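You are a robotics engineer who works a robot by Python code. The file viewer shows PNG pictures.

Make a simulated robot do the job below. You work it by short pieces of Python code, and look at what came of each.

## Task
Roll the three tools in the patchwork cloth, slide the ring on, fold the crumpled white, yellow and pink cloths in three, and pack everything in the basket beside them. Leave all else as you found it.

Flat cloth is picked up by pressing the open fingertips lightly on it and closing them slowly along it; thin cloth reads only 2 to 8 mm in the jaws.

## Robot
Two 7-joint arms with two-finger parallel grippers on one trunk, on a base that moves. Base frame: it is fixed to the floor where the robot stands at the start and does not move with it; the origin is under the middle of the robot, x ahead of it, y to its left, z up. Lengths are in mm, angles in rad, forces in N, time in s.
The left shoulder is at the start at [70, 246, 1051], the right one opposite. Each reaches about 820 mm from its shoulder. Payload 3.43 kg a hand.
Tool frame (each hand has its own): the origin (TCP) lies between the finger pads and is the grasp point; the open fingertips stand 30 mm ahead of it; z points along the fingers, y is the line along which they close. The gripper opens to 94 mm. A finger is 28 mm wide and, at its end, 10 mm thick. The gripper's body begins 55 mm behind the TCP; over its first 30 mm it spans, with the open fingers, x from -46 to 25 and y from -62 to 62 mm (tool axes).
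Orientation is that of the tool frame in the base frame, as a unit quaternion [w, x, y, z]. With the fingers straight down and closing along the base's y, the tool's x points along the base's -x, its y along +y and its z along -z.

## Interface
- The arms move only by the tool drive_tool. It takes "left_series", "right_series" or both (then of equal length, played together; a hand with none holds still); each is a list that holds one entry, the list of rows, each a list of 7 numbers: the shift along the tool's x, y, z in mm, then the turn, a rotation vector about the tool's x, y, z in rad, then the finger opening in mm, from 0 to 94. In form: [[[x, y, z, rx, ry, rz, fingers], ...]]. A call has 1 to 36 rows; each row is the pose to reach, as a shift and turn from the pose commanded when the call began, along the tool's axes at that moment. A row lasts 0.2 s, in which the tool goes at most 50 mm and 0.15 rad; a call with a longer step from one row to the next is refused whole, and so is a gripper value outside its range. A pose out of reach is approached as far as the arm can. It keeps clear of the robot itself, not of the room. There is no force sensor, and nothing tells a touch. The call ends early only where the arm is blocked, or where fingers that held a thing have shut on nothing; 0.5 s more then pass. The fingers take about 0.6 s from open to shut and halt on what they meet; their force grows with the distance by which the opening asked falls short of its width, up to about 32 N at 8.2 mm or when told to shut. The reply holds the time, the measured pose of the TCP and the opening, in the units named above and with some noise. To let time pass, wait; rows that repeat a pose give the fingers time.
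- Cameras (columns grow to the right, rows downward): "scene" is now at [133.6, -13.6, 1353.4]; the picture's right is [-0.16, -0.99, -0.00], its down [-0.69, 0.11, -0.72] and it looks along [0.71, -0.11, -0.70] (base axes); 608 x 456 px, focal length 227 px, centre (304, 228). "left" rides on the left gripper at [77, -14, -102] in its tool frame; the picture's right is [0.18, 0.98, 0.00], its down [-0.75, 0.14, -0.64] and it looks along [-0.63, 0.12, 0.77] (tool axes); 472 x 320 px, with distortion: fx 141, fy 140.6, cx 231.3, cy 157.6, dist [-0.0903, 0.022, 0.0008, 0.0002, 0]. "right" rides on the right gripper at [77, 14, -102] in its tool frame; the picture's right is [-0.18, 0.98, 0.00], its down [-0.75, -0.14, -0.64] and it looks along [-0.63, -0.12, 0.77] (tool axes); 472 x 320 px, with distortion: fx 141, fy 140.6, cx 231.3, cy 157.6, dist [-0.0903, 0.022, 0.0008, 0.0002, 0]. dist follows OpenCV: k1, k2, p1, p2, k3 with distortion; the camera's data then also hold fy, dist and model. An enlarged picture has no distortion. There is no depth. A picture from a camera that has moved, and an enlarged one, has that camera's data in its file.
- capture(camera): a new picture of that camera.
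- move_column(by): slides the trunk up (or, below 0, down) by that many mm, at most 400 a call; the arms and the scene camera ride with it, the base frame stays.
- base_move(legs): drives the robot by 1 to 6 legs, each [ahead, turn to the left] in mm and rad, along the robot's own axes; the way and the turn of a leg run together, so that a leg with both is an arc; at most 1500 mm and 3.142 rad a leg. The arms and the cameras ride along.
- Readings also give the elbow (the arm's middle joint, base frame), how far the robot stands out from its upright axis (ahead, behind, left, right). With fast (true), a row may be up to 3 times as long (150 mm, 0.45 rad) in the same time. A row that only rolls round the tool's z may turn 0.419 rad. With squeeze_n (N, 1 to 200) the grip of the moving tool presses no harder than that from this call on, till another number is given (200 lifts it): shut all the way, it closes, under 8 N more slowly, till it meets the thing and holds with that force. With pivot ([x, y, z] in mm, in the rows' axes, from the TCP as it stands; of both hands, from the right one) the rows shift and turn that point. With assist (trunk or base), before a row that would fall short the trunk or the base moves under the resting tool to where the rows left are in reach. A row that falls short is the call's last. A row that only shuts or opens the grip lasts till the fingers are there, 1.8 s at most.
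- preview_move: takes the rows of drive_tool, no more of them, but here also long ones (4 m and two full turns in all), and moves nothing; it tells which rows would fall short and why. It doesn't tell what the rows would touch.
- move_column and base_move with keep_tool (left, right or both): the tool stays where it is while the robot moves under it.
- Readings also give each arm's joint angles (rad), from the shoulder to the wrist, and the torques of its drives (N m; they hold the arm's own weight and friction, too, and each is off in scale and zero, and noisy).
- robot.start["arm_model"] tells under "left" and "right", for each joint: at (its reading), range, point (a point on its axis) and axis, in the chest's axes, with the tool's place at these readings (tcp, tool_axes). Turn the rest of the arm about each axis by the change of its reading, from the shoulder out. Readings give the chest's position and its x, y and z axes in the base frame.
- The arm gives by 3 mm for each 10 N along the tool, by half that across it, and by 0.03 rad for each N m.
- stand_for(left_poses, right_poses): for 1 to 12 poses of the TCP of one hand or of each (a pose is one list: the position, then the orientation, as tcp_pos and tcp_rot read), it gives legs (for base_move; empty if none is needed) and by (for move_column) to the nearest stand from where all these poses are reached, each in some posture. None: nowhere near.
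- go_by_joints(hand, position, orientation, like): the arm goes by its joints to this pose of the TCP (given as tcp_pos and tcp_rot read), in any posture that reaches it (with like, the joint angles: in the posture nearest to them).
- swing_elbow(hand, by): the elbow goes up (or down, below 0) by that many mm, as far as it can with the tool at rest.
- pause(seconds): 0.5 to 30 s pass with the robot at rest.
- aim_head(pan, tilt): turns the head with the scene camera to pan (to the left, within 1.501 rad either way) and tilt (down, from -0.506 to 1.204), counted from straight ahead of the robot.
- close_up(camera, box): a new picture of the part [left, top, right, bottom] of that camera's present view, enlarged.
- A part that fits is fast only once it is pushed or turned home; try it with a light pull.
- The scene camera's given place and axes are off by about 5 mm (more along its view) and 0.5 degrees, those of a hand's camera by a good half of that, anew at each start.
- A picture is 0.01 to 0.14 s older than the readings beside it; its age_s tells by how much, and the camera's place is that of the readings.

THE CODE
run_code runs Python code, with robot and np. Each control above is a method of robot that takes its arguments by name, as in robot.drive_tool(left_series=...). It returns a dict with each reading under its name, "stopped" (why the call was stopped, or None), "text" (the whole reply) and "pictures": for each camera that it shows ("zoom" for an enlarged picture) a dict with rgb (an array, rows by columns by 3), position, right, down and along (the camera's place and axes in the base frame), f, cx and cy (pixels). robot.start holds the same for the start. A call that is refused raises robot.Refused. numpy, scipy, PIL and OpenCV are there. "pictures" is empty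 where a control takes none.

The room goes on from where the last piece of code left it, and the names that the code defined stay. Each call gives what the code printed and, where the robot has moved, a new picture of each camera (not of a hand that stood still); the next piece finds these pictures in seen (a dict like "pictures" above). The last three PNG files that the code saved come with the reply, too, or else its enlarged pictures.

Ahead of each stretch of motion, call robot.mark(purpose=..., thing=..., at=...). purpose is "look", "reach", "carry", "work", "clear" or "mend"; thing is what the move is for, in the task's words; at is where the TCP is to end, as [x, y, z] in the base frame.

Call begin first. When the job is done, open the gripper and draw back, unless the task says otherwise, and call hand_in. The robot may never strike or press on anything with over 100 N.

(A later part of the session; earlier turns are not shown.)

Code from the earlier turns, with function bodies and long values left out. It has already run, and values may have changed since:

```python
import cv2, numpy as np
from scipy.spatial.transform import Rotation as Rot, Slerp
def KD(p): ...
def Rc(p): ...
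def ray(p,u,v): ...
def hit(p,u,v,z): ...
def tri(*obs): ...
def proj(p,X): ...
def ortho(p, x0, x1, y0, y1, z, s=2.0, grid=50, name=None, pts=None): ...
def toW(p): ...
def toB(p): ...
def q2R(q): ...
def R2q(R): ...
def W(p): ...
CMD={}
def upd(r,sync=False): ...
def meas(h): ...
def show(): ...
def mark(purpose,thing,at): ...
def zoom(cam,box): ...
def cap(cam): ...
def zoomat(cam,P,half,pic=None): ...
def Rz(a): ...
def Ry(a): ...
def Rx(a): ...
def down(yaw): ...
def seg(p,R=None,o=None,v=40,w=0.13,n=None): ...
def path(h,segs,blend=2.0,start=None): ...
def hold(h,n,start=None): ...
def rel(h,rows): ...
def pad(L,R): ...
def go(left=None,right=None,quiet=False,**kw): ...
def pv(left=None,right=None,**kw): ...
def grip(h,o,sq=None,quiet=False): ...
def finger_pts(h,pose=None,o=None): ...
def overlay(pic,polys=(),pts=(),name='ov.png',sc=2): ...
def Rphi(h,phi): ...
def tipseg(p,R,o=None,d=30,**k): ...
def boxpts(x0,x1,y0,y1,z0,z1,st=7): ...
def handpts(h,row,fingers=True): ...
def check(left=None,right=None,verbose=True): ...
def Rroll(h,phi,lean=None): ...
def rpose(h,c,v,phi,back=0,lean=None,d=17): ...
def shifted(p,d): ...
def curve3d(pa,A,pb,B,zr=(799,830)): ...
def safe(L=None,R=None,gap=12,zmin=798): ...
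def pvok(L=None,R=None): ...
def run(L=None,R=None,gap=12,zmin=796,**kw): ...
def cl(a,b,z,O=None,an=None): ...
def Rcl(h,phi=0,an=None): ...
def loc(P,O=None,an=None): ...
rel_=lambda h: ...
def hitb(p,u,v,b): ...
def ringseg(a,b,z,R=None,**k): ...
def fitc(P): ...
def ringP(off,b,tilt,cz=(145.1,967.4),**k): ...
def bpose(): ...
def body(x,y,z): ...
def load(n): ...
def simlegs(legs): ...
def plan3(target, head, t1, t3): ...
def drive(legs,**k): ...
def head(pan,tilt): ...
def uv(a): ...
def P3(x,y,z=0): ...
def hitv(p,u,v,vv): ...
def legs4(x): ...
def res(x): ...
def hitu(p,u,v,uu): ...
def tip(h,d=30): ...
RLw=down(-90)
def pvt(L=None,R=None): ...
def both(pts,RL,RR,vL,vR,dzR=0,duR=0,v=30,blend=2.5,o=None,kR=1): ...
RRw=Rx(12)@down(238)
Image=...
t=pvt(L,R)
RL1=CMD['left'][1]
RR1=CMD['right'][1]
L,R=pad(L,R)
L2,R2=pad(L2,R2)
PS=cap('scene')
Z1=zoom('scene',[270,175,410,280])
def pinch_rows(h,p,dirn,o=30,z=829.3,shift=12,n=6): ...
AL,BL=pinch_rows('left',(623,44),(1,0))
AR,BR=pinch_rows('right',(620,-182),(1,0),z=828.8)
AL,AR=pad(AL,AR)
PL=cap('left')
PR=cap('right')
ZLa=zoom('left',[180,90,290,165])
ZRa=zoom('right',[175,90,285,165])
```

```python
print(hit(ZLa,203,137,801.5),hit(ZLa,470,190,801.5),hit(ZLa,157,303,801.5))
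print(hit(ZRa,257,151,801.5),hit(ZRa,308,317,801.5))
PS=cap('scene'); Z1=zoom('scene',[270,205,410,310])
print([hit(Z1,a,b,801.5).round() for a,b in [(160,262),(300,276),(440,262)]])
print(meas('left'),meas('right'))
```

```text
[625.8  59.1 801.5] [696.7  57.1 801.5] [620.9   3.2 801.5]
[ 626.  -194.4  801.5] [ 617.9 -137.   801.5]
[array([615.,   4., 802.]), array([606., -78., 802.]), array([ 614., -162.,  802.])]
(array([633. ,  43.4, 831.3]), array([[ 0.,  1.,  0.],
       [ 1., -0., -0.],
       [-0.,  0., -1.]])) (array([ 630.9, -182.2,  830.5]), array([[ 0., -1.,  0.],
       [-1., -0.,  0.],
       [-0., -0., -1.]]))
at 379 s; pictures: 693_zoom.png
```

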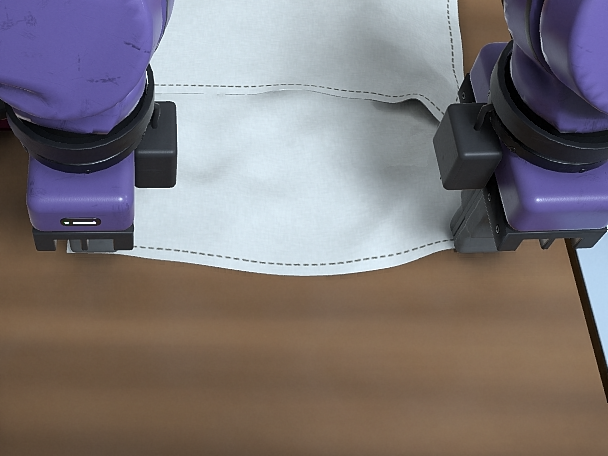

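```python
RLv=down(-90); RRv=down(90)
ZT={'left':800.0,'right':799.3}
def fpose(h,Rv,ufar,v,o,phi,dz=0.,d=(1,0)):
    # pose with inner face of far finger's tip edge at ufar; lowest finger corner at table+dz
    dv=np.array([d[0],d[1],0.]); ax=np.cross(dv,[0,0,1.])
    R=Rot.from_rotvec(ax*np.radians(phi)).as_matrix()@Rv
    e=Rot.from_rotvec(ax*np.radians(phi)).as_matrix()@dv
    c=np.array([ufar,v,0.])-e*o/2
    c[2]=ZT[h]+dz+(o/2+10)*abs(e[2])
    return (c-R[:,2]*30,R,float(o))
def S(pose,**k): return seg(pose[0],pose[1],pose[2],**k)
mark('mend','white cloth (near corners)',[640,44,830])
rows={}
for h,Rv,v in (('left',RLv,44),('right',RRv,-180)):
    p=CMD[h][0]
    rows[h]=path(h,[seg(p+[0,0,8],None,0,n=1),S(fpose(h,Rv,654,v,42,2.5,7),n=3),S(fpose(h,Rv,654,v,42,2.5,-0.7),n=2),S(fpose(h,Rv,654,v,27,2.5,-0.7),n=3)],0.5)
print(rows['left'][-1][0],rows['left'][-1][1][:,2])
run(rows['left'],rows['right'],squeeze_n=20)
PL=cap('left'); PR=cap('right'); ZLa=zoom('left',[180,95,290,170]); ZRa=zoom('right',[175,95,285,170])
```

```text
[639.2  44.  830.3] [ 0. -0. -1.]
rows 10 min gap 112 @4 lowest L 799 R 799
NOTE ["left joints allow a turn about the tool's z of: [3.665, -3.665]", "right joints allow a turn about the tool's z of: [2.967, -3.316]"]
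t 381.6 stopped None base [247.9  15.7] -0.0 chest z 1053.1
left [637.2  43.2 831.5] err [-2.  -0.8  1.2] aerr 0.008 open 26.2 q [2.09, 0.35, 1.0, 2.04, -0.95, -1.23, 0.24] elb [ 570.  333. 1180.]
right [ 637.9 -180.7  830.9] err [-1.3 -0.7  1.3] aerr 0.003 open 26.6 q [1.48, 1.1, 1.56, 2.27, -1.13, -1.82, 0.18] elb [ 475. -477. 1038.]
at 382 s; pictures: scene, right, left, 698_zoom.png, 699_zoom.png
```

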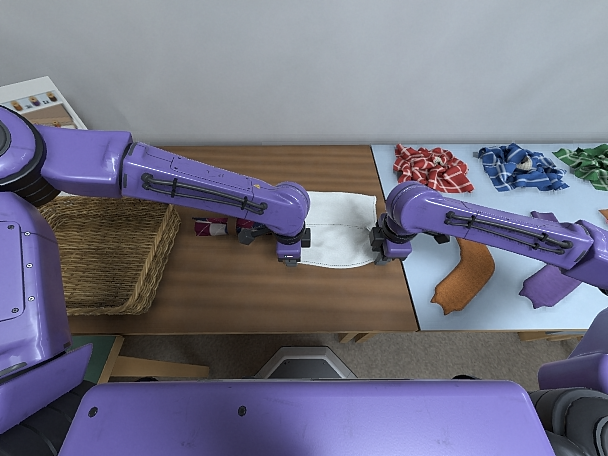

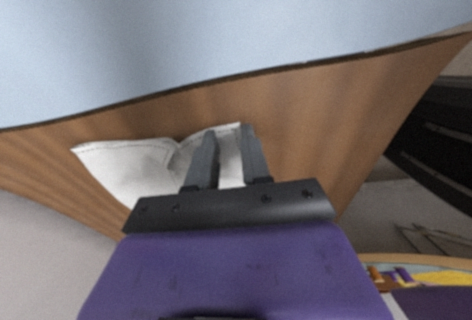

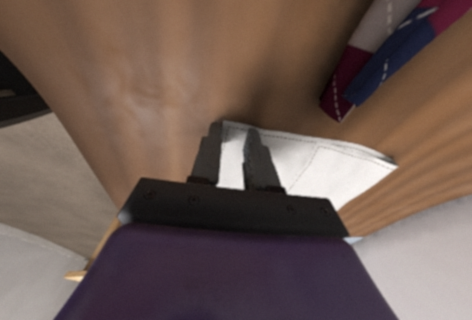

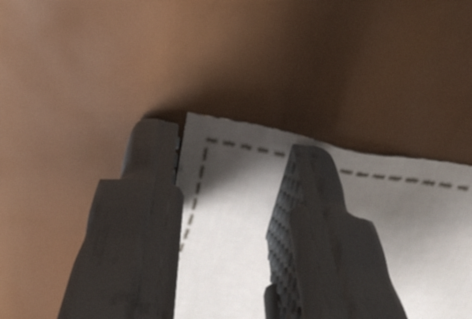

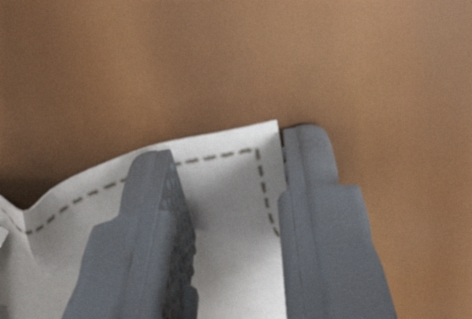

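```python
mark('reach','white cloth (near corners)',[655,44,830])
rows={}
for h,Rv,v in (('left',RLv,44),('right',RRv,-180)):
    rows[h]=path(h,[S(fpose(h,Rv,654,v,23,0,0.0),n=1),S(fpose(h,Rv,654,v,19,-13,0.3),n=3)],0.3)
run(rows['left'],rows['right'])
PL=cap('left'); PR=cap('right'); ZLa=zoom('left',[180,95,290,170]); ZRa=zoom('right',[175,95,285,170])
```

```text
rows 5 min gap 112 @4 lowest L 800 R 799
NOTE ["left joints allow a turn about the tool's z of: [4.014, -3.491]", "right joints allow a turn about the tool's z of: [4.363, -3.665]"]
t 383.0 stopped None base [247.9  15.7] -0.0 chest z 1053.3
left [650.8  43.5 835. ] err [-0.7 -0.5  1.1] aerr 0.004 open 18.1 q [1.99, 0.34, 1.04, 1.81, -0.6, -1.42, 0.03] elb [ 582.  331. 1155.]
right [ 651.2 -180.   834.2] err [-0.3  0.   1. ] aerr 0.006 open 19.6 q [1.51, 0.97, 1.54, 2.03, -0.79, -1.98, 0.14] elb [ 503. -456. 1041.]
at 383 s; pictures: scene, right, left, 705_zoom.png, 706_zoom.png
```

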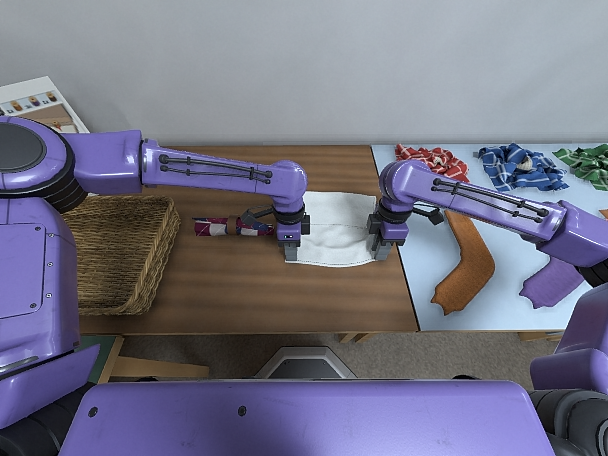

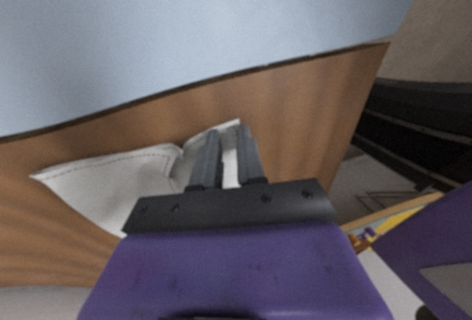

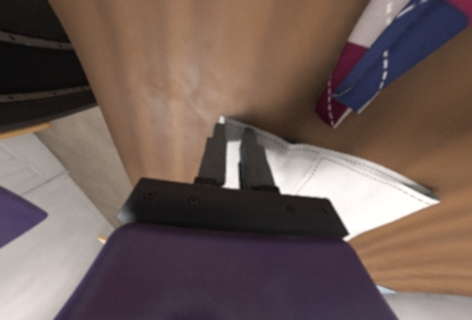

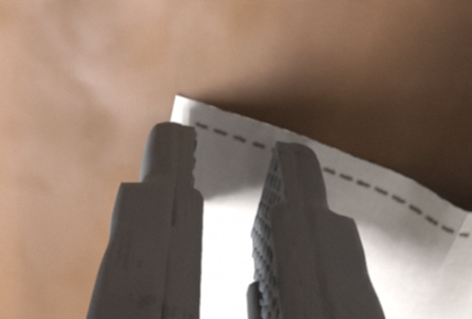

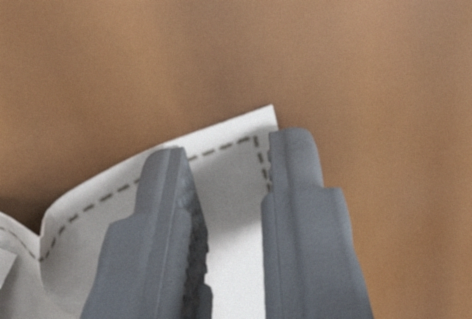

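```python
print(hit(ZLa,177,95,801.5),hit(ZRa,272,103,801.5))
mark('mend','white cloth (near corners)',[668,44,830])
rows={}
for h,Rv,v in (('left',RLv,44),('right',RRv,-181)):
    rows[h]=path(h,[S(fpose(h,Rv,658,v,26,-9,9),n=1.5),S(fpose(h,Rv,676,v,54,0.5,9),n=2),S(fpose(h,Rv,676,v,54,0.5,-0.8),n=2),S(fpose(h,Rv,672,v,18,0.5,-0.8),n=6)],0.5)
run(rows['left'],rows['right'],squeeze_n=20)
PL=cap('left'); PR=cap('right'); ZLa=zoom('left',[180,95,290,170]); ZRa=zoom('right',[175,95,285,170])
```

```text
[628.6  59.6 801.5] [ 633.7 -195.   801.5]
rows 12 min gap 113 @0 lowest L 799 R 798
NOTE ["left joints allow a turn about the tool's z of: [3.491, -3.665]", "right joints allow a turn about the tool's z of: [2.967, -3.665]"]
t 385.8 stopped None base [247.9  15.7] -0.0 chest z 1053.1
left [661.6  43.2 831.3] err [-1.2 -0.8  1.9] aerr 0.006 open 17.6 q [2.06, 0.34, 1.0, 1.93, -0.88, -1.26, 0.15] elb [ 575.  331. 1172.]
right [ 661.9 -180.9  830.4] err [-0.8  0.1  1.7] aerr 0.004 open 17.2 q [1.49, 1.04, 1.55, 2.15, -1.08, -1.83, 0.13] elb [ 488. -468. 1039.]
at 386 s; pictures: scene, right, left, 712_zoom.png, 713_zoom.png
```

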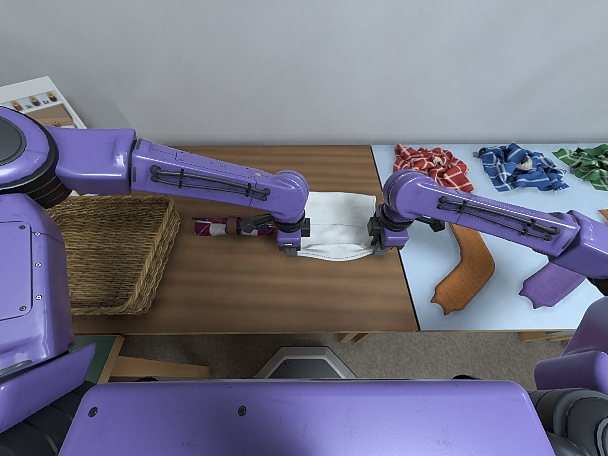

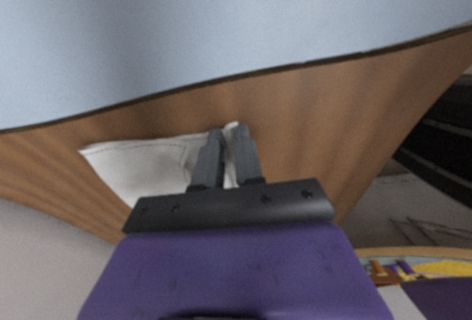

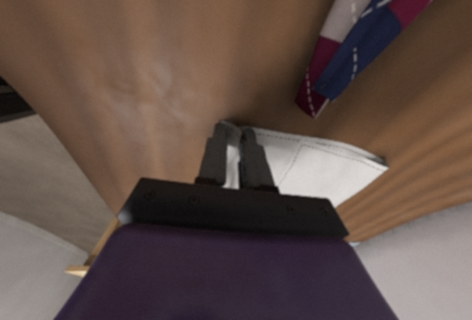

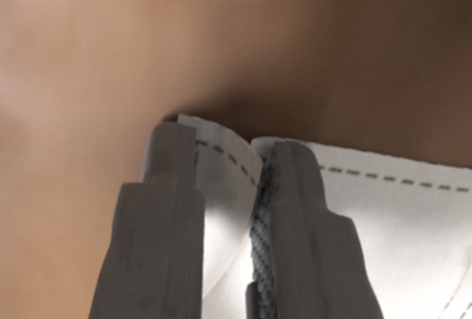

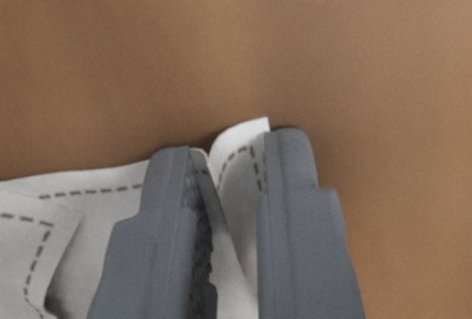

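```python
mark('reach','white cloth (near corners)',[668,44,830])
rows={}
for h,Rv,v in (('left',RLv,44),('right',RRv,-181)):
    rows[h]=path(h,[S(fpose(h,Rv,668,v,0,0,-0.3),n=3)],0.3)
run(rows['left'],rows['right'],squeeze_n=20)
PL=cap('left'); PR=cap('right'); ZLa=zoom('left',[190,105,280,166]); ZRa=zoom('right',[185,105,275,166])
PS=cap('scene'); Z1=zoom('scene',[270,180,410,285])
```

```text
rows 4 min gap 113 @2 lowest L 799 R 799
NOTE ["left joints allow a turn about the tool's z of: [3.491, -3.665]", "right joints allow a turn about the tool's z of: [2.967, -3.665]"]
t 387.5 stopped None base [247.9  15.7] -0.0 chest z 1052.8
left [667.   43.3 831.3] err [-1.  -0.7  1.6] aerr 0.005 open 2.2 q [2.05, 0.34, 1.01, 1.91, -0.87, -1.28, 0.13] elb [ 576.  332. 1167.]
right [ 667.1 -181.3  830.4] err [-0.9 -0.3  1.4] aerr 0.007 open 2.2 q [1.47, 1.03, 1.58, 2.14, -1.08, -1.85, 0.12] elb [ 489. -467. 1036.]
at 388 s; pictures: scene, right, left, 719_zoom.png, 720_zoom.png, 722_zoom.png
```

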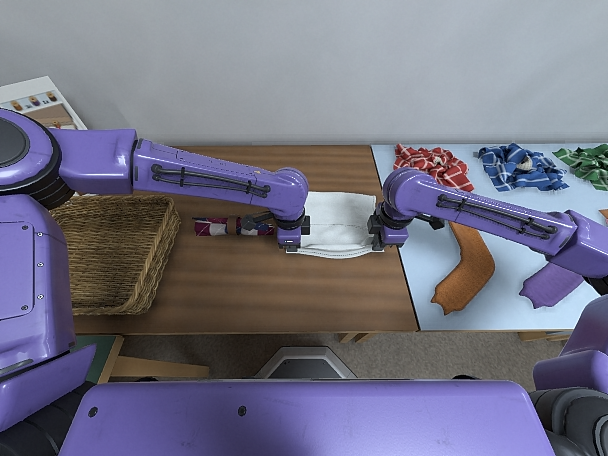

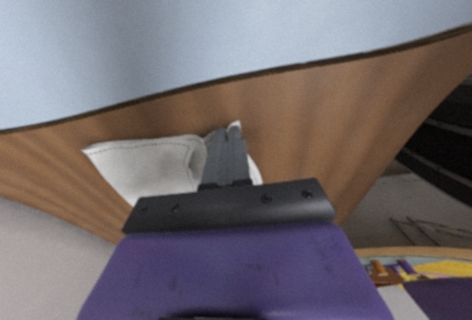

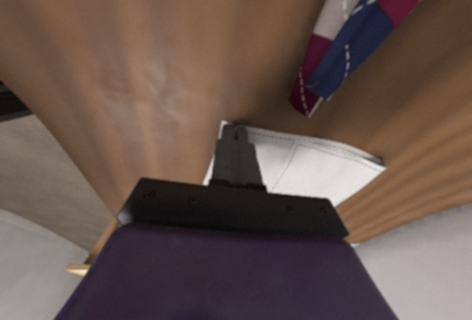

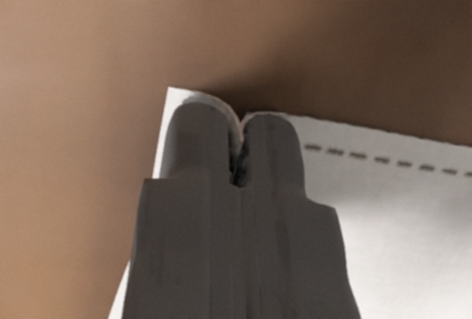

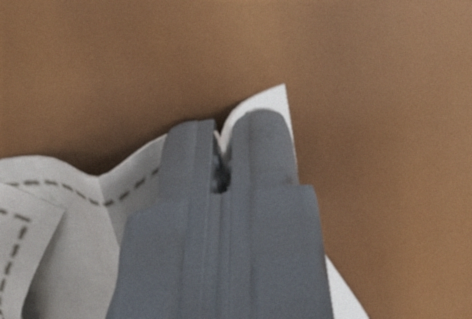

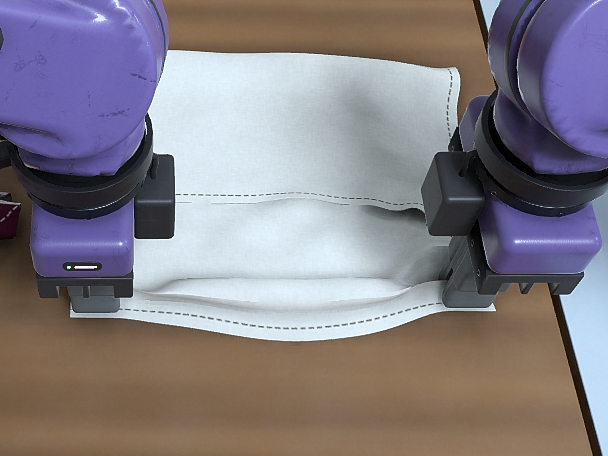

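```python
mark('work','white cloth (second fold)',[814,44,846])
L,R=both([(668,808,0,8),(700,840,-4,14),(738,874,-8,14),(775,847,-13,14),(807,818,-17,12)],RLv,RRv,44,-182,dzR=-2,duR=-9,blend=1.2)
R=path('right',[tipseg(p,Ry(-ph)@RRv,n=n) for p,ph,n in [([667,-181,807],0,1),([696,-182,838],-4,3.2),([728,-183,869],-8,3.6),([763,-184,844],-14,3.3),([794,-185,818],-20,3.6)]],1.2)
t=pvt(L,R); print(t,len(L),len(R))
if 'every' in t:
    run(L,R)
    PL=cap('left'); PR=cap('right'); ZLa=zoom('left',[140,90,310,205]); ZRa=zoom('right',[150,90,320,205])
    PS=cap('scene'); Z1=zoom('scene',[275,165,395,255])
```

```text
every row is in reach 16 16
rows 16 min gap 113 @0 lowest L 803 R 802
NOTE ["left joints allow a turn about the tool's z of: [3.316, -3.665]", "right joints allow a turn about the tool's z of: [4.189, -3.316]"]
t 391.3 stopped None base [247.9  15.7] -0.0 chest z 1054.3
left [814.2  43.  846.7] err [-1.6 -1.   0. ] aerr 0.008 open 2.2 q [1.76, 0.04, 1.08, 0.87, -0.3, -1.89, -0.26] elb [ 606.  242. 1094.]
right [ 803.5 -185.8  846.8] err [-0.8 -0.8  0.6] aerr 0.010 open 2.2 q [1.54, 0.54, 1.53, 1.18, -0.57, -2.24, -0.13] elb [ 580. -359. 1046.]
at 391 s; pictures: scene, right, left, 729_zoom.png, 730_zoom.png, 732_zoom.png
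```

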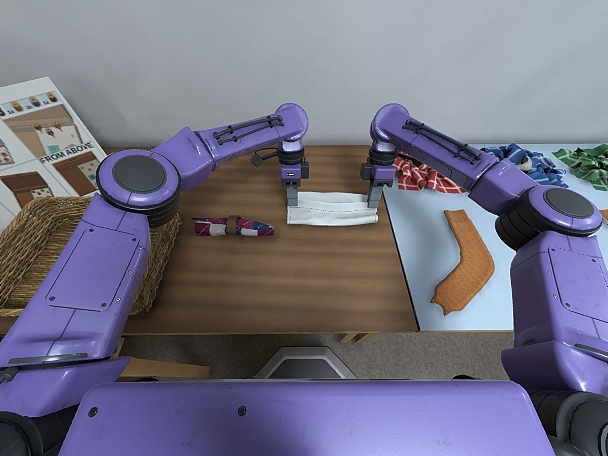

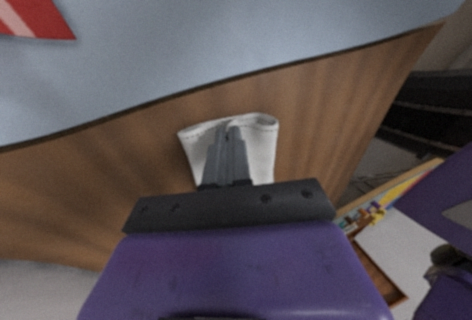

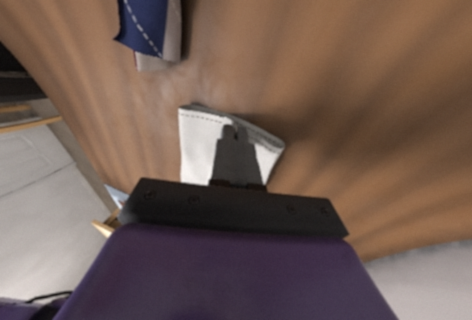

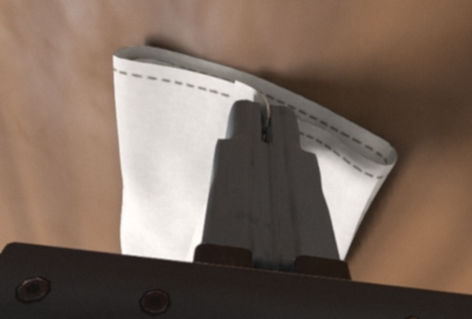

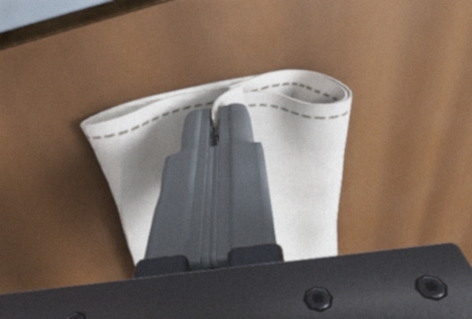

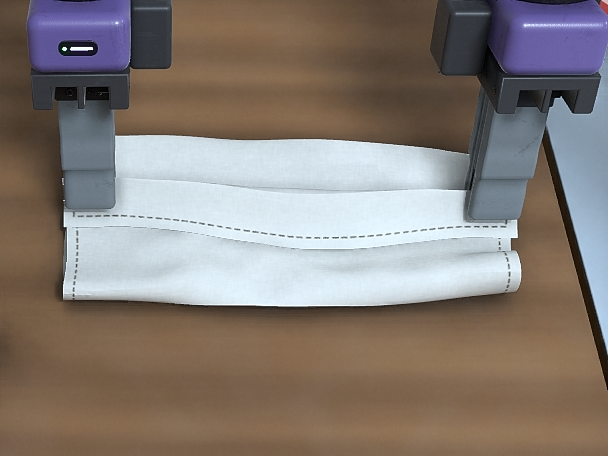

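```python
mark('clear','white cloth',[815,44,885])
RL1=CMD['left'][1]; RR1=CMD['right'][1]
L=path('left',[tipseg([812,44,824],RL1,0,n=1),tipseg([814,44,828],RL1,26,n=2),tipseg([818,44,860],Ry(8)@RLv,30,n=2)],0.7)
R=path('right',[tipseg([800,-185,824],RR1,0,n=1),tipseg([802,-185,828],RR1,26,n=2),tipseg([808,-185,860],Ry(10)@RRv,30,n=2)],0.7)
run(L,R)
PL=cap('left'); PR=cap('right'); ZLa=zoom('left',[160,80,290,168]); ZRa=zoom('right',[165,80,295,168])
PS=cap('scene'); Z1=zoom('scene',[275,165,395,255])
```

```text
rows 6 min gap 117 @5 lowest L 819 R 818
NOTE ["left joints allow a turn about the tool's z of: [3.491, -3.665]", "right joints allow a turn about the tool's z of: [4.189, -3.316]"]
t 393.0 stopped None base [247.9  15.7] -0.0 chest z 1053.9
left [821.1  43.5 890.4] err [-1.  -0.5  0.7] aerr 0.005 open 30.1 q [1.9, 0.11, 1.07, 1.04, -0.4, -1.76, -0.25] elb [ 598.  263. 1133.]
right [ 813.  -186.1  890.9] err [-0.2 -1.1  1.4] aerr 0.005 open 28.9 q [1.6, 0.62, 1.59, 1.32, -0.68, -2.17, -0.11] elb [ 570. -377. 1063.]
at 393 s; pictures: scene, right, left, 738_zoom.png, 739_zoom.png, 741_zoom.png
```

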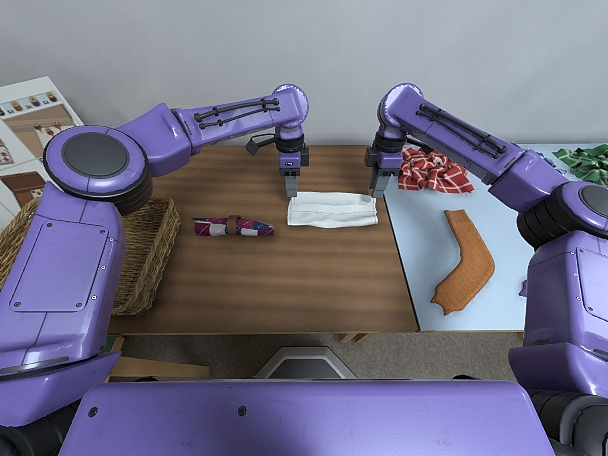

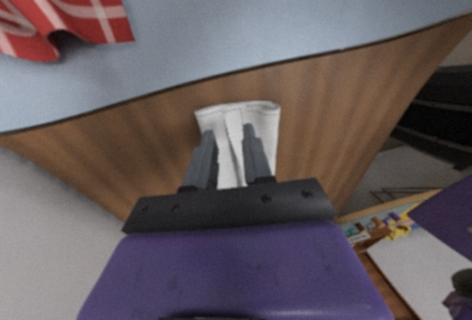

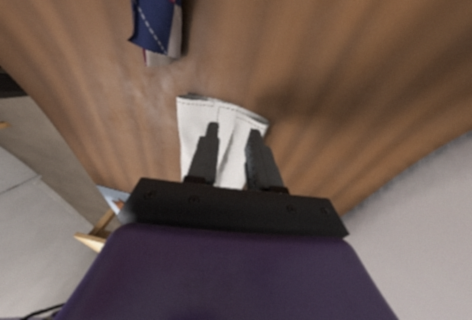

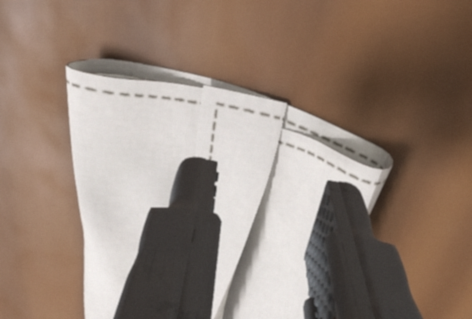

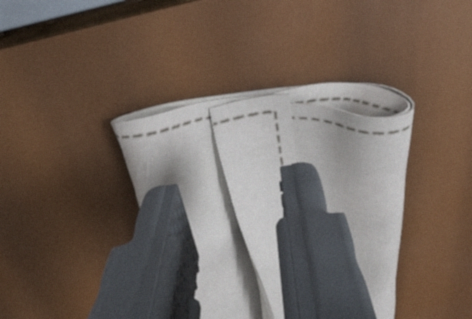

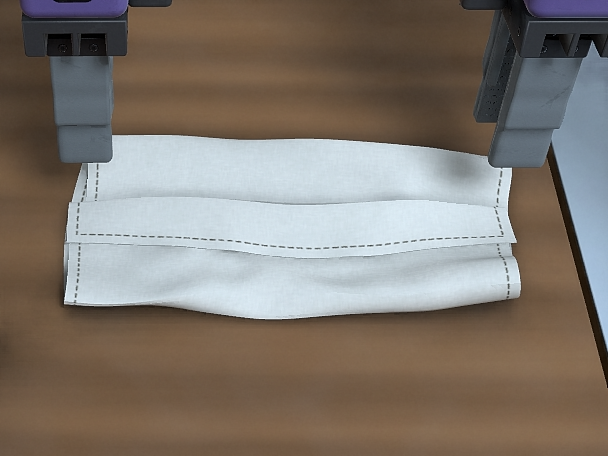

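```python
print('L edge',tri((ZLa,202,85),(Z1,64,241)),'crease',tri((ZLa,287,102),(Z1,69,202)),'fold2',tri((ZLa,66,66),(Z1,64,302)))
print('R edge',tri((ZRa,290,92),(Z1,517,243)),'crease',tri((ZRa,210,106),(Z1,508,207)),'fold2',tri((ZRa,413,103),(Z1,520,285)))
print([hit(Z1,a,b,808).round() for a,b in [(160,244),(230,250),(310,258),(400,246),(450,244)]])
print([hit(Z1,a,b,808).round() for a,b in [(160,197),(230,200),(310,204),(400,200),(450,201)]])
print([hit(Z1,a,b,803).round() for a,b in [(160,306),(230,316),(310,318),(400,313),(480,302)]])
ZLb=zoom('left',[195,85,255,126]); ZRb=zoom('right',[210,90,285,141]); Z2=zoom('scene',[280,190,330,228]); 
```

```text
L edge (array([784.1,  58. , 806.8]), array([0.9, 0.9])) crease (array([817.1,  57. , 802.1]), array([0.3, 0.3])) fold2 (array([734.9,  56. , 815. ]), array([0.7, 0.7]))
R edge (array([ 777.7, -201. ,  813.4]), array([2.7, 2.7])) crease (array([ 807.3, -202. ,  810.3]), array([2.8, 2.8])) fold2 (array([ 737. , -191.4,  828. ]), array([2.4, 2.4]))
[array([780.,   3., 808.]), array([776., -38., 808.]), array([770., -84., 808.]), array([ 778., -137.,  808.]), array([ 779., -166.,  808.])]
[array([816.,   2., 808.]), array([813., -39., 808.]), array([810., -87., 808.]), array([ 813., -141.,  808.]), array([ 812., -171.,  808.])]
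[array([740.,   3., 803.]), array([733., -36., 803.]), array([731., -81., 803.]), array([ 734., -132.,  803.]), array([ 742., -178.,  803.])]
at 393 s; pictures: 743_zoom.png, 744_zoom.png, 745_zoom.png
```

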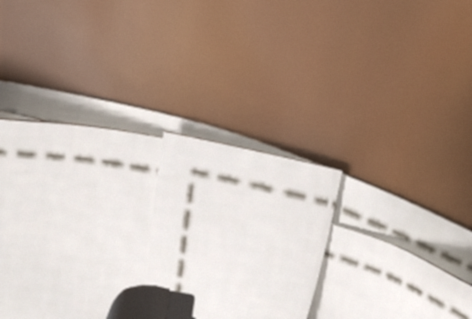

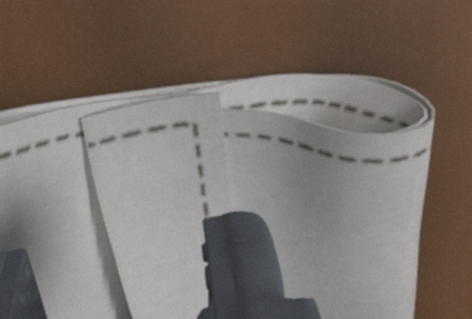

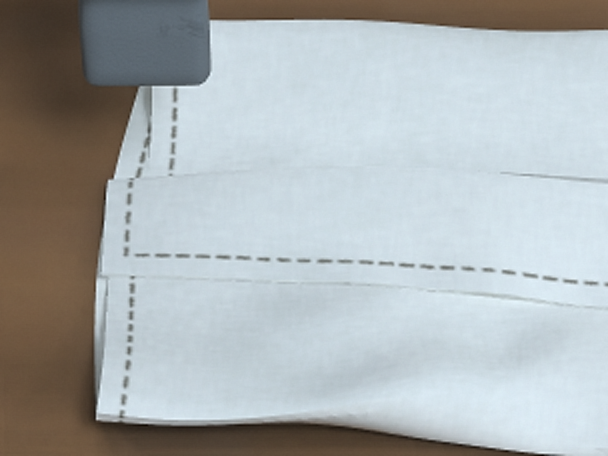

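```python
def npose(h,Rv,un,v,zn,o,phi):
    # near finger's inner bottom edge at (un,v,zn); fingers lean by phi
    R=Ry(-phi)@Rv; e=Ry(-phi)@np.array([1.,0,0])
    c=np.array([un,v,zn+ZT[h]-800.])+e*o/2
    return (c-R[:,2]*30,R,float(o))
mark('mend','white cloth (turn hem forward)',[822,8,853])
rows={}
for h,Rv,v,e in (('left',RLv,8,781),('right',RRv,-152,779)):
    rows[h]=path(h,[S(npose(h,Rv,e-12,v,826,66,0),n=3),S(npose(h,Rv,e-11,v,806.3,66,0),n=2.5),S(npose(h,Rv,e+2,v,806.3,66,0),n=2.5),S(npose(h,Rv,e+5,v,813,66,3),n=1.5),S(npose(h,Rv,e+11,v,823,66,8),n=1.5)],0.5)
print(pvt(rows['left'],rows['right']))
run(rows['left'],rows['right'])
PL=cap('left'); PR=cap('right'); ZLa=zoom('left',[150,70,290,165]); ZRa=zoom('right',[175,70,315,165])
PS=cap('scene'); Z1=zoom('scene',[275,165,395,255])
```

```text
every row is in reach
rows 12 min gap 48 @3 lowest L 806 R 806
NOTE ["left joints allow a turn about the tool's z of: [3.142, -3.491]", "right joints allow a turn about the tool's z of: [4.363, -2.967]"]
t 395.8 stopped None base [247.9  15.7] -0.0 chest z 1054.2
left [819.1   6.9 857.9] err [-1.4 -1.1  0.6] aerr 0.003 open 66.1 q [1.93, 0.1, 1.04, 1.28, -0.8, -1.38, -0.14] elb [ 596.  262. 1142.]
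right [ 818.5 -152.3  857.9] err [-0.  -0.3  1.3] aerr 0.005 open 65.8 q [1.5, 0.69, 1.63, 1.59, -1.16, -1.82, -0.1] elb [ 559. -395. 1040.]
at 396 s; pictures: scene, right, left, 751_zoom.png, 752_zoom.png, 754_zoom.png
```

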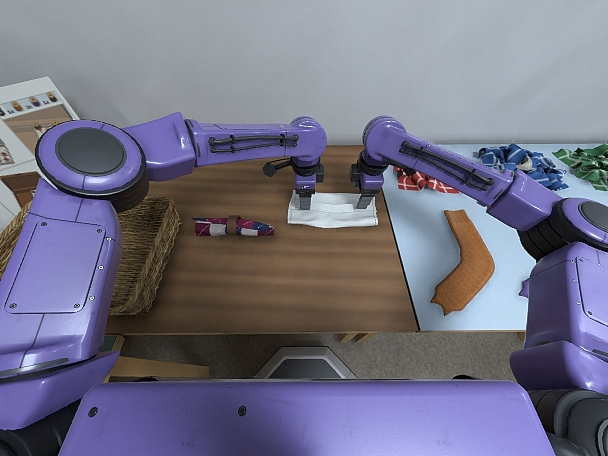

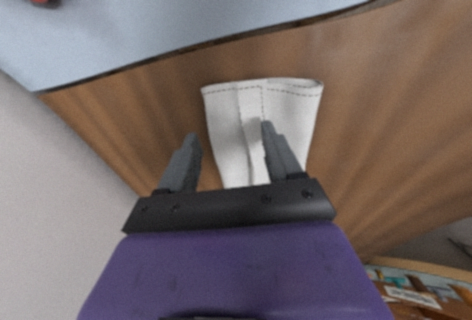

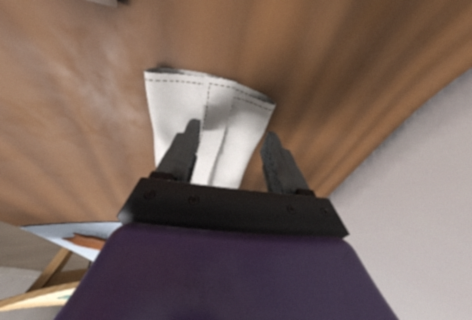

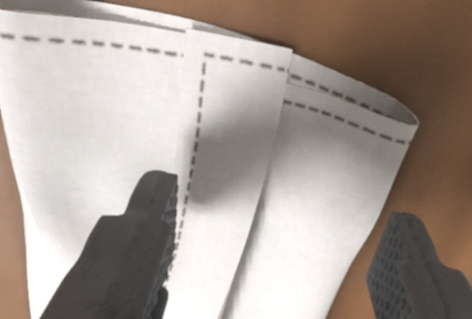

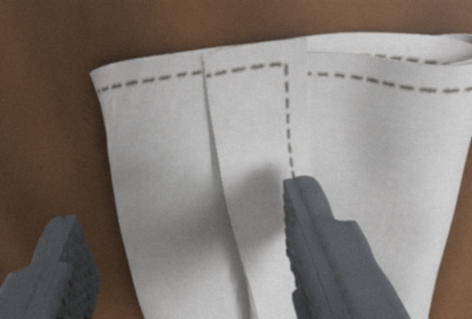

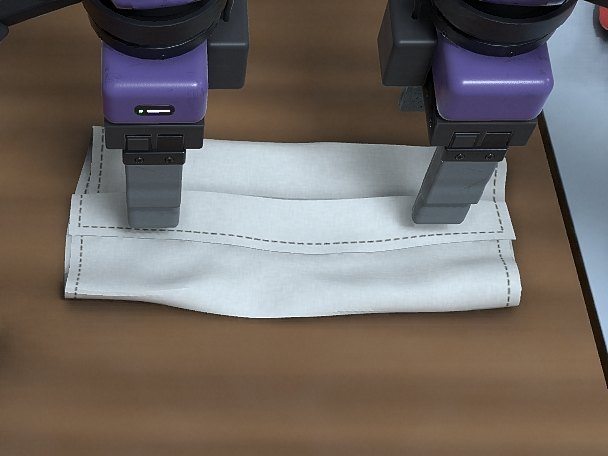

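```python
print([hit(Z1,a,b,804).round() for a,b in [(66,297),(100,299),(140,301),(400,312),(480,307),(520,303)]])
print([hit(Z1,a,b,808).round() for a,b in [(67,235),(100,235),(470,241),(514,239)]])
mark('mend','white cloth (turn hem forward)',[768,35,832])
rows={}
for h,Rv,v,uf in (('left',RLv,34,771),('right',RRv,-174,768)):
    rows[h]=path(h,[S(fpose(h,Rv,uf,v,44,0,28),n=3),S(fpose(h,Rv,uf,v,44,0,1.2),n=3),S(fpose(h,Rv,uf-1,v,0,0,1.2),n=7)],0.6)
run(rows['left'],rows['right'],squeeze_n=12)
PL=cap('left'); PR=cap('right'); ZLa=zoom('left',[180,95,300,176]); ZRa=zoom('right',[165,95,285,176])
PS=cap('scene'); Z1=zoom('scene',[275,165,395,255])
```

```text
[array([746.,  57., 804.]), array([744.,  37., 804.]), array([743.,  15., 804.]), array([ 734., -132.,  804.]), array([ 738., -178.,  804.]), array([ 740., -201.,  804.])]
[array([787.,  57., 808.]), array([787.,  38., 808.]), array([ 782., -178.,  808.]), array([ 783., -204.,  808.])]
rows 14 min gap 59 @0 lowest L 801 R 801
NOTE ["left joints allow a turn about the tool's z of: [3.142, -3.491]", "right joints allow a turn about the tool's z of: [4.363, -3.142]"]
t 399.2 stopped None base [247.9  15.7] -0.0 chest z 1050.0
left [768.8  33.5 832.6] err [-1.2 -0.5  1.4] aerr 0.004 open 17.8 q [1.95, 0.2, 1.0, 1.47, -0.72, -1.37, -0.13] elb [ 592.  292. 1143.]
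right [ 766.2 -174.6  831.9] err [-0.8 -0.6  1.4] aerr 0.003 open 18.6 q [1.51, 0.8, 1.57, 1.72, -1.04, -1.85, -0.07] elb [ 538. -422. 1036.]
at 400 s; pictures: scene, right, left, 760_zoom.png, 761_zoom.png, 763_zoom.png
```

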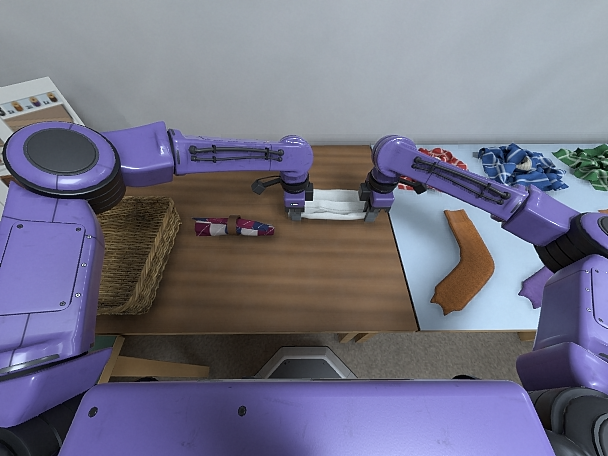

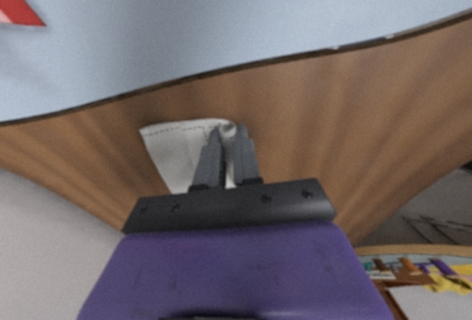

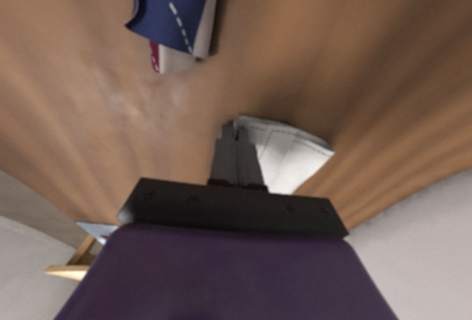

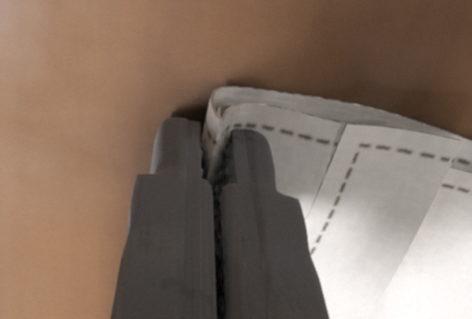

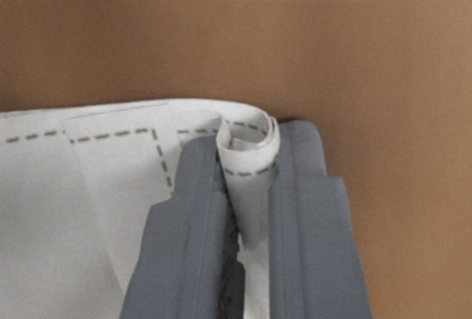

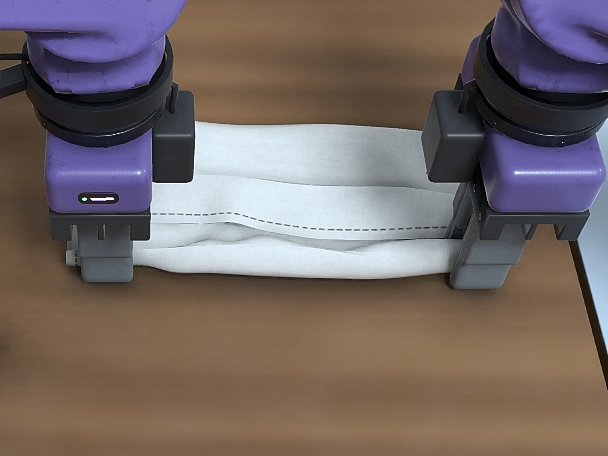

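```python
r=robot.capture(camera='right'); print({k:r[k] for k in r if 'opening' in k or k=='clock'})
ZLa=zoom('left',[190,100,290,168]); ZRa=zoom('right',[180,100,280,168])
```

```text
{}
at 400 s; pictures: 766_zoom.png, 767_zoom.png
```

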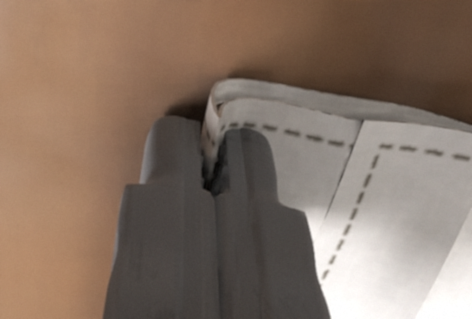

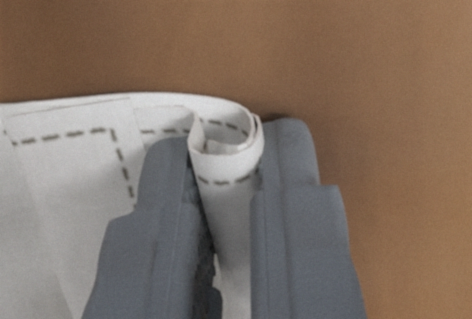

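```python
mark('mend','white cloth (turn hem forward)',[800,34,893])
L,R=both([(771,808,0,3),(785,836,0,12),(802,864,0,12)],RLv,RRv,34,-174,dzR=0,duR=-2,blend=1)
run(L,R,squeeze_n=14)
PL=cap('left'); PR=cap('right'); ZLa=zoom('left',[170,80,310,175]); ZRa=zoom('right',[155,80,295,175])
PS=cap('scene'); Z1=zoom('scene',[275,160,395,250])
```

```text
rows 9 min gap 96 @3 lowest L 803 R 802
NOTE ["left joints allow a turn about the tool's z of: [3.491, -3.665]", "right joints allow a turn about the tool's z of: [4.363, -3.316]"]
t 402.6 stopped None base [247.9  15.7] -0.0 chest z 1055.1
left [801.2  33.2 894.6] err [-0.8 -0.8  0.6] aerr 0.004 open 4.2 q [2.0, 0.17, 1.05, 1.3, -0.58, -1.54, -0.18] elb [ 588.  282. 1161.]
right [ 799.6 -174.6  894.3] err [-0.4 -0.6  0.3] aerr 0.003 open 13.9 q [1.58, 0.72, 1.64, 1.56, -0.9, -2.02, -0.06] elb [ 553. -403. 1059.]
at 403 s; pictures: scene, right, left, 772_zoom.png, 773_zoom.png, 775_zoom.png
```

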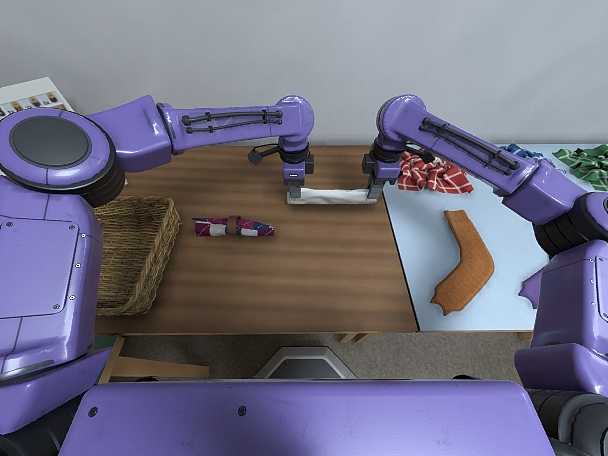

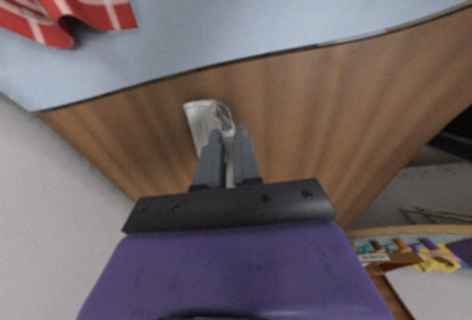

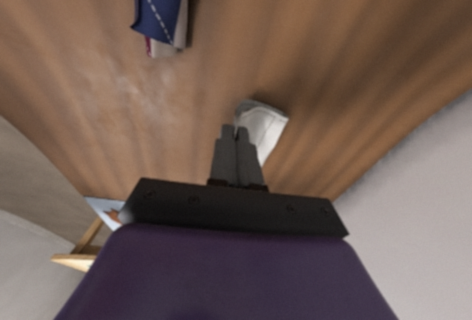

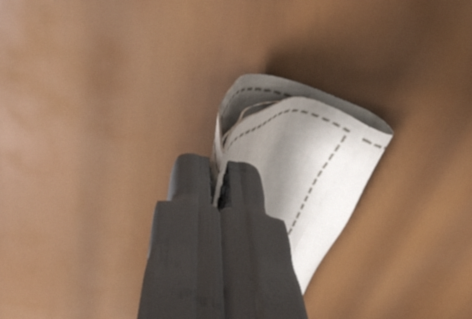

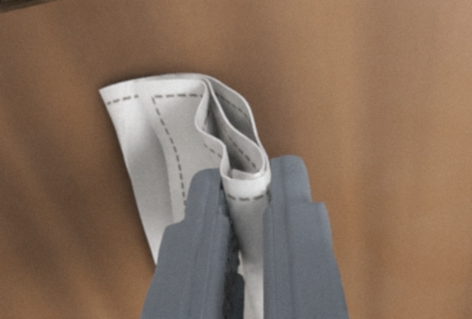

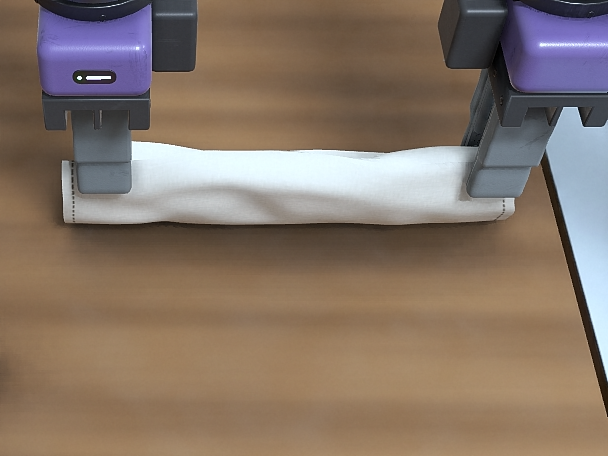

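```python
mark('work','white cloth (lay folded)',[745,34,842])
L,R=both([(782,840,10,12),(762,821,22,10),(754,816,25,6)],RLv,RRv,34,-174,dzR=2,duR=0,blend=1)
run(L,R,quiet=True)
mark('clear','white cloth',[650,60,960])
RL1=CMD['left'][1]; RR1=CMD['right'][1]
L=path('left',[tipseg([750,34,820],RL1,24,n=2),tipseg([732,34,828],RL1,26,n=1.5),tipseg([690,50,900],Ry(-15)@RLv,30,n=2.5)],1)
R=path('right',[tipseg([750,-174,822],RR1,30,n=2),tipseg([732,-174,830],RR1,32,n=1.5),tipseg([690,-200,900],Ry(-15)@RRv,32,n=2.5)],1)
run(L,R,squeeze_n=25)
PL=cap('left'); PR=cap('right'); 
PS=cap('scene'); Z1=zoom('scene',[275,165,395,255]); ZLa=zoomat('left',[800,40,805],60,PL); ZRa=zoomat('right',[800,-180,805],60,PR)
```

```text
rows 8 min gap 96 @1 lowest L 812 R 814
NOTE ["left joints allow a turn about the tool's z of: [3.316, -2.967]", "right joints allow a turn about the tool's z of: [2.793, -2.967]"]
rows 7 min gap 96 @0 lowest L 811 R 812
NOTE ["left joints allow a turn about the tool's z of: [4.014, -3.84]", "right joints allow a turn about the tool's z of: [2.967, -3.491]"]
t 406.6 stopped None base [247.9  15.7] -0.0 chest z 1053.4
left [681.5  49.4 929.6] err [-0.7 -0.6  0.6] aerr 0.003 open 29.1 q [2.36, 0.38, 1.01, 2.03, -0.88, -1.26, 0.21] elb [ 526.  342. 1240.]
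right [ 681.5 -200.7  929.1] err [-0.8 -0.7  0.1] aerr 0.009 open 31.2 q [1.64, 1.15, 1.7, 2.26, -1.05, -1.91, 0.15] elb [ 459. -487. 1067.]
at 407 s; pictures: scene, right, left, 784_zoom.png, 785_zoom.png, 786_zoom.png
```

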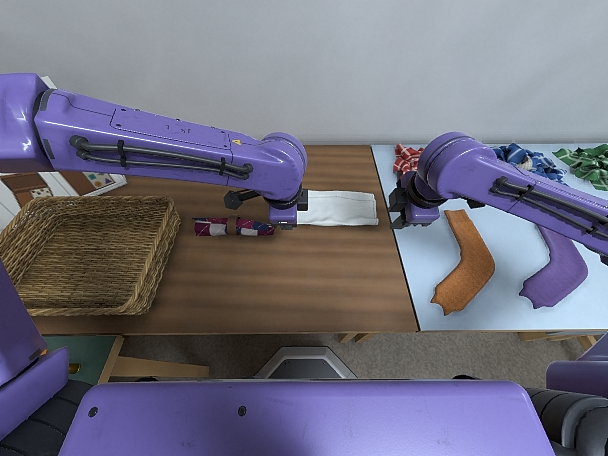

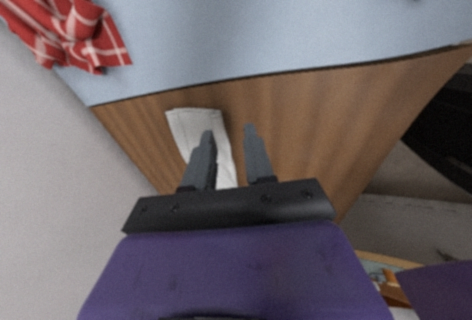

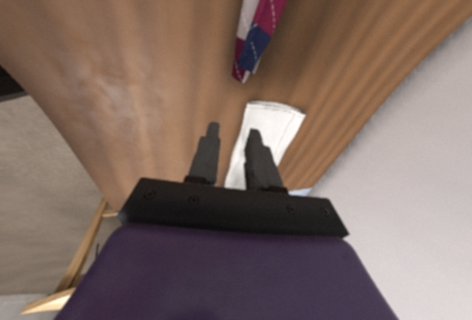

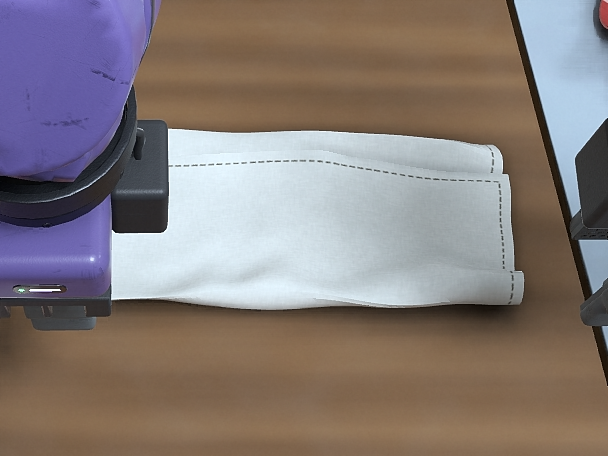

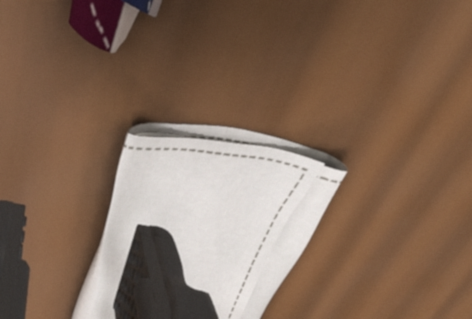

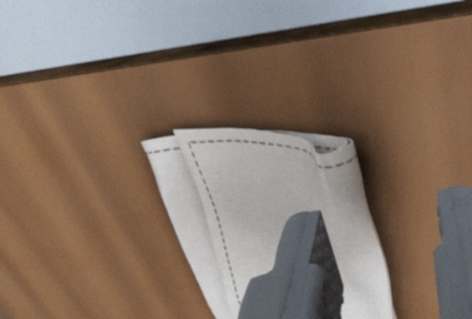

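```python
mark('look','yellow cloth',CMD['left'][0])
head(1.5,0.66)
PS=cap('scene'); print(PS['position'],proj(PS,np.array([-68,797,805.])))
ZY=zoomat('scene',[-68,797,810],48,PS)
Image.fromarray(PS['rgb']).resize((1216,912),Image.BICUBIC).save('s.png'); Image.fromarray(ZY['rgb']).save('zy.png')
```

```text
[ 304.6  101.7 1365.5] [[193.1 237.3]]
at 409 s; pictures: scene, s.png, zy.png
```

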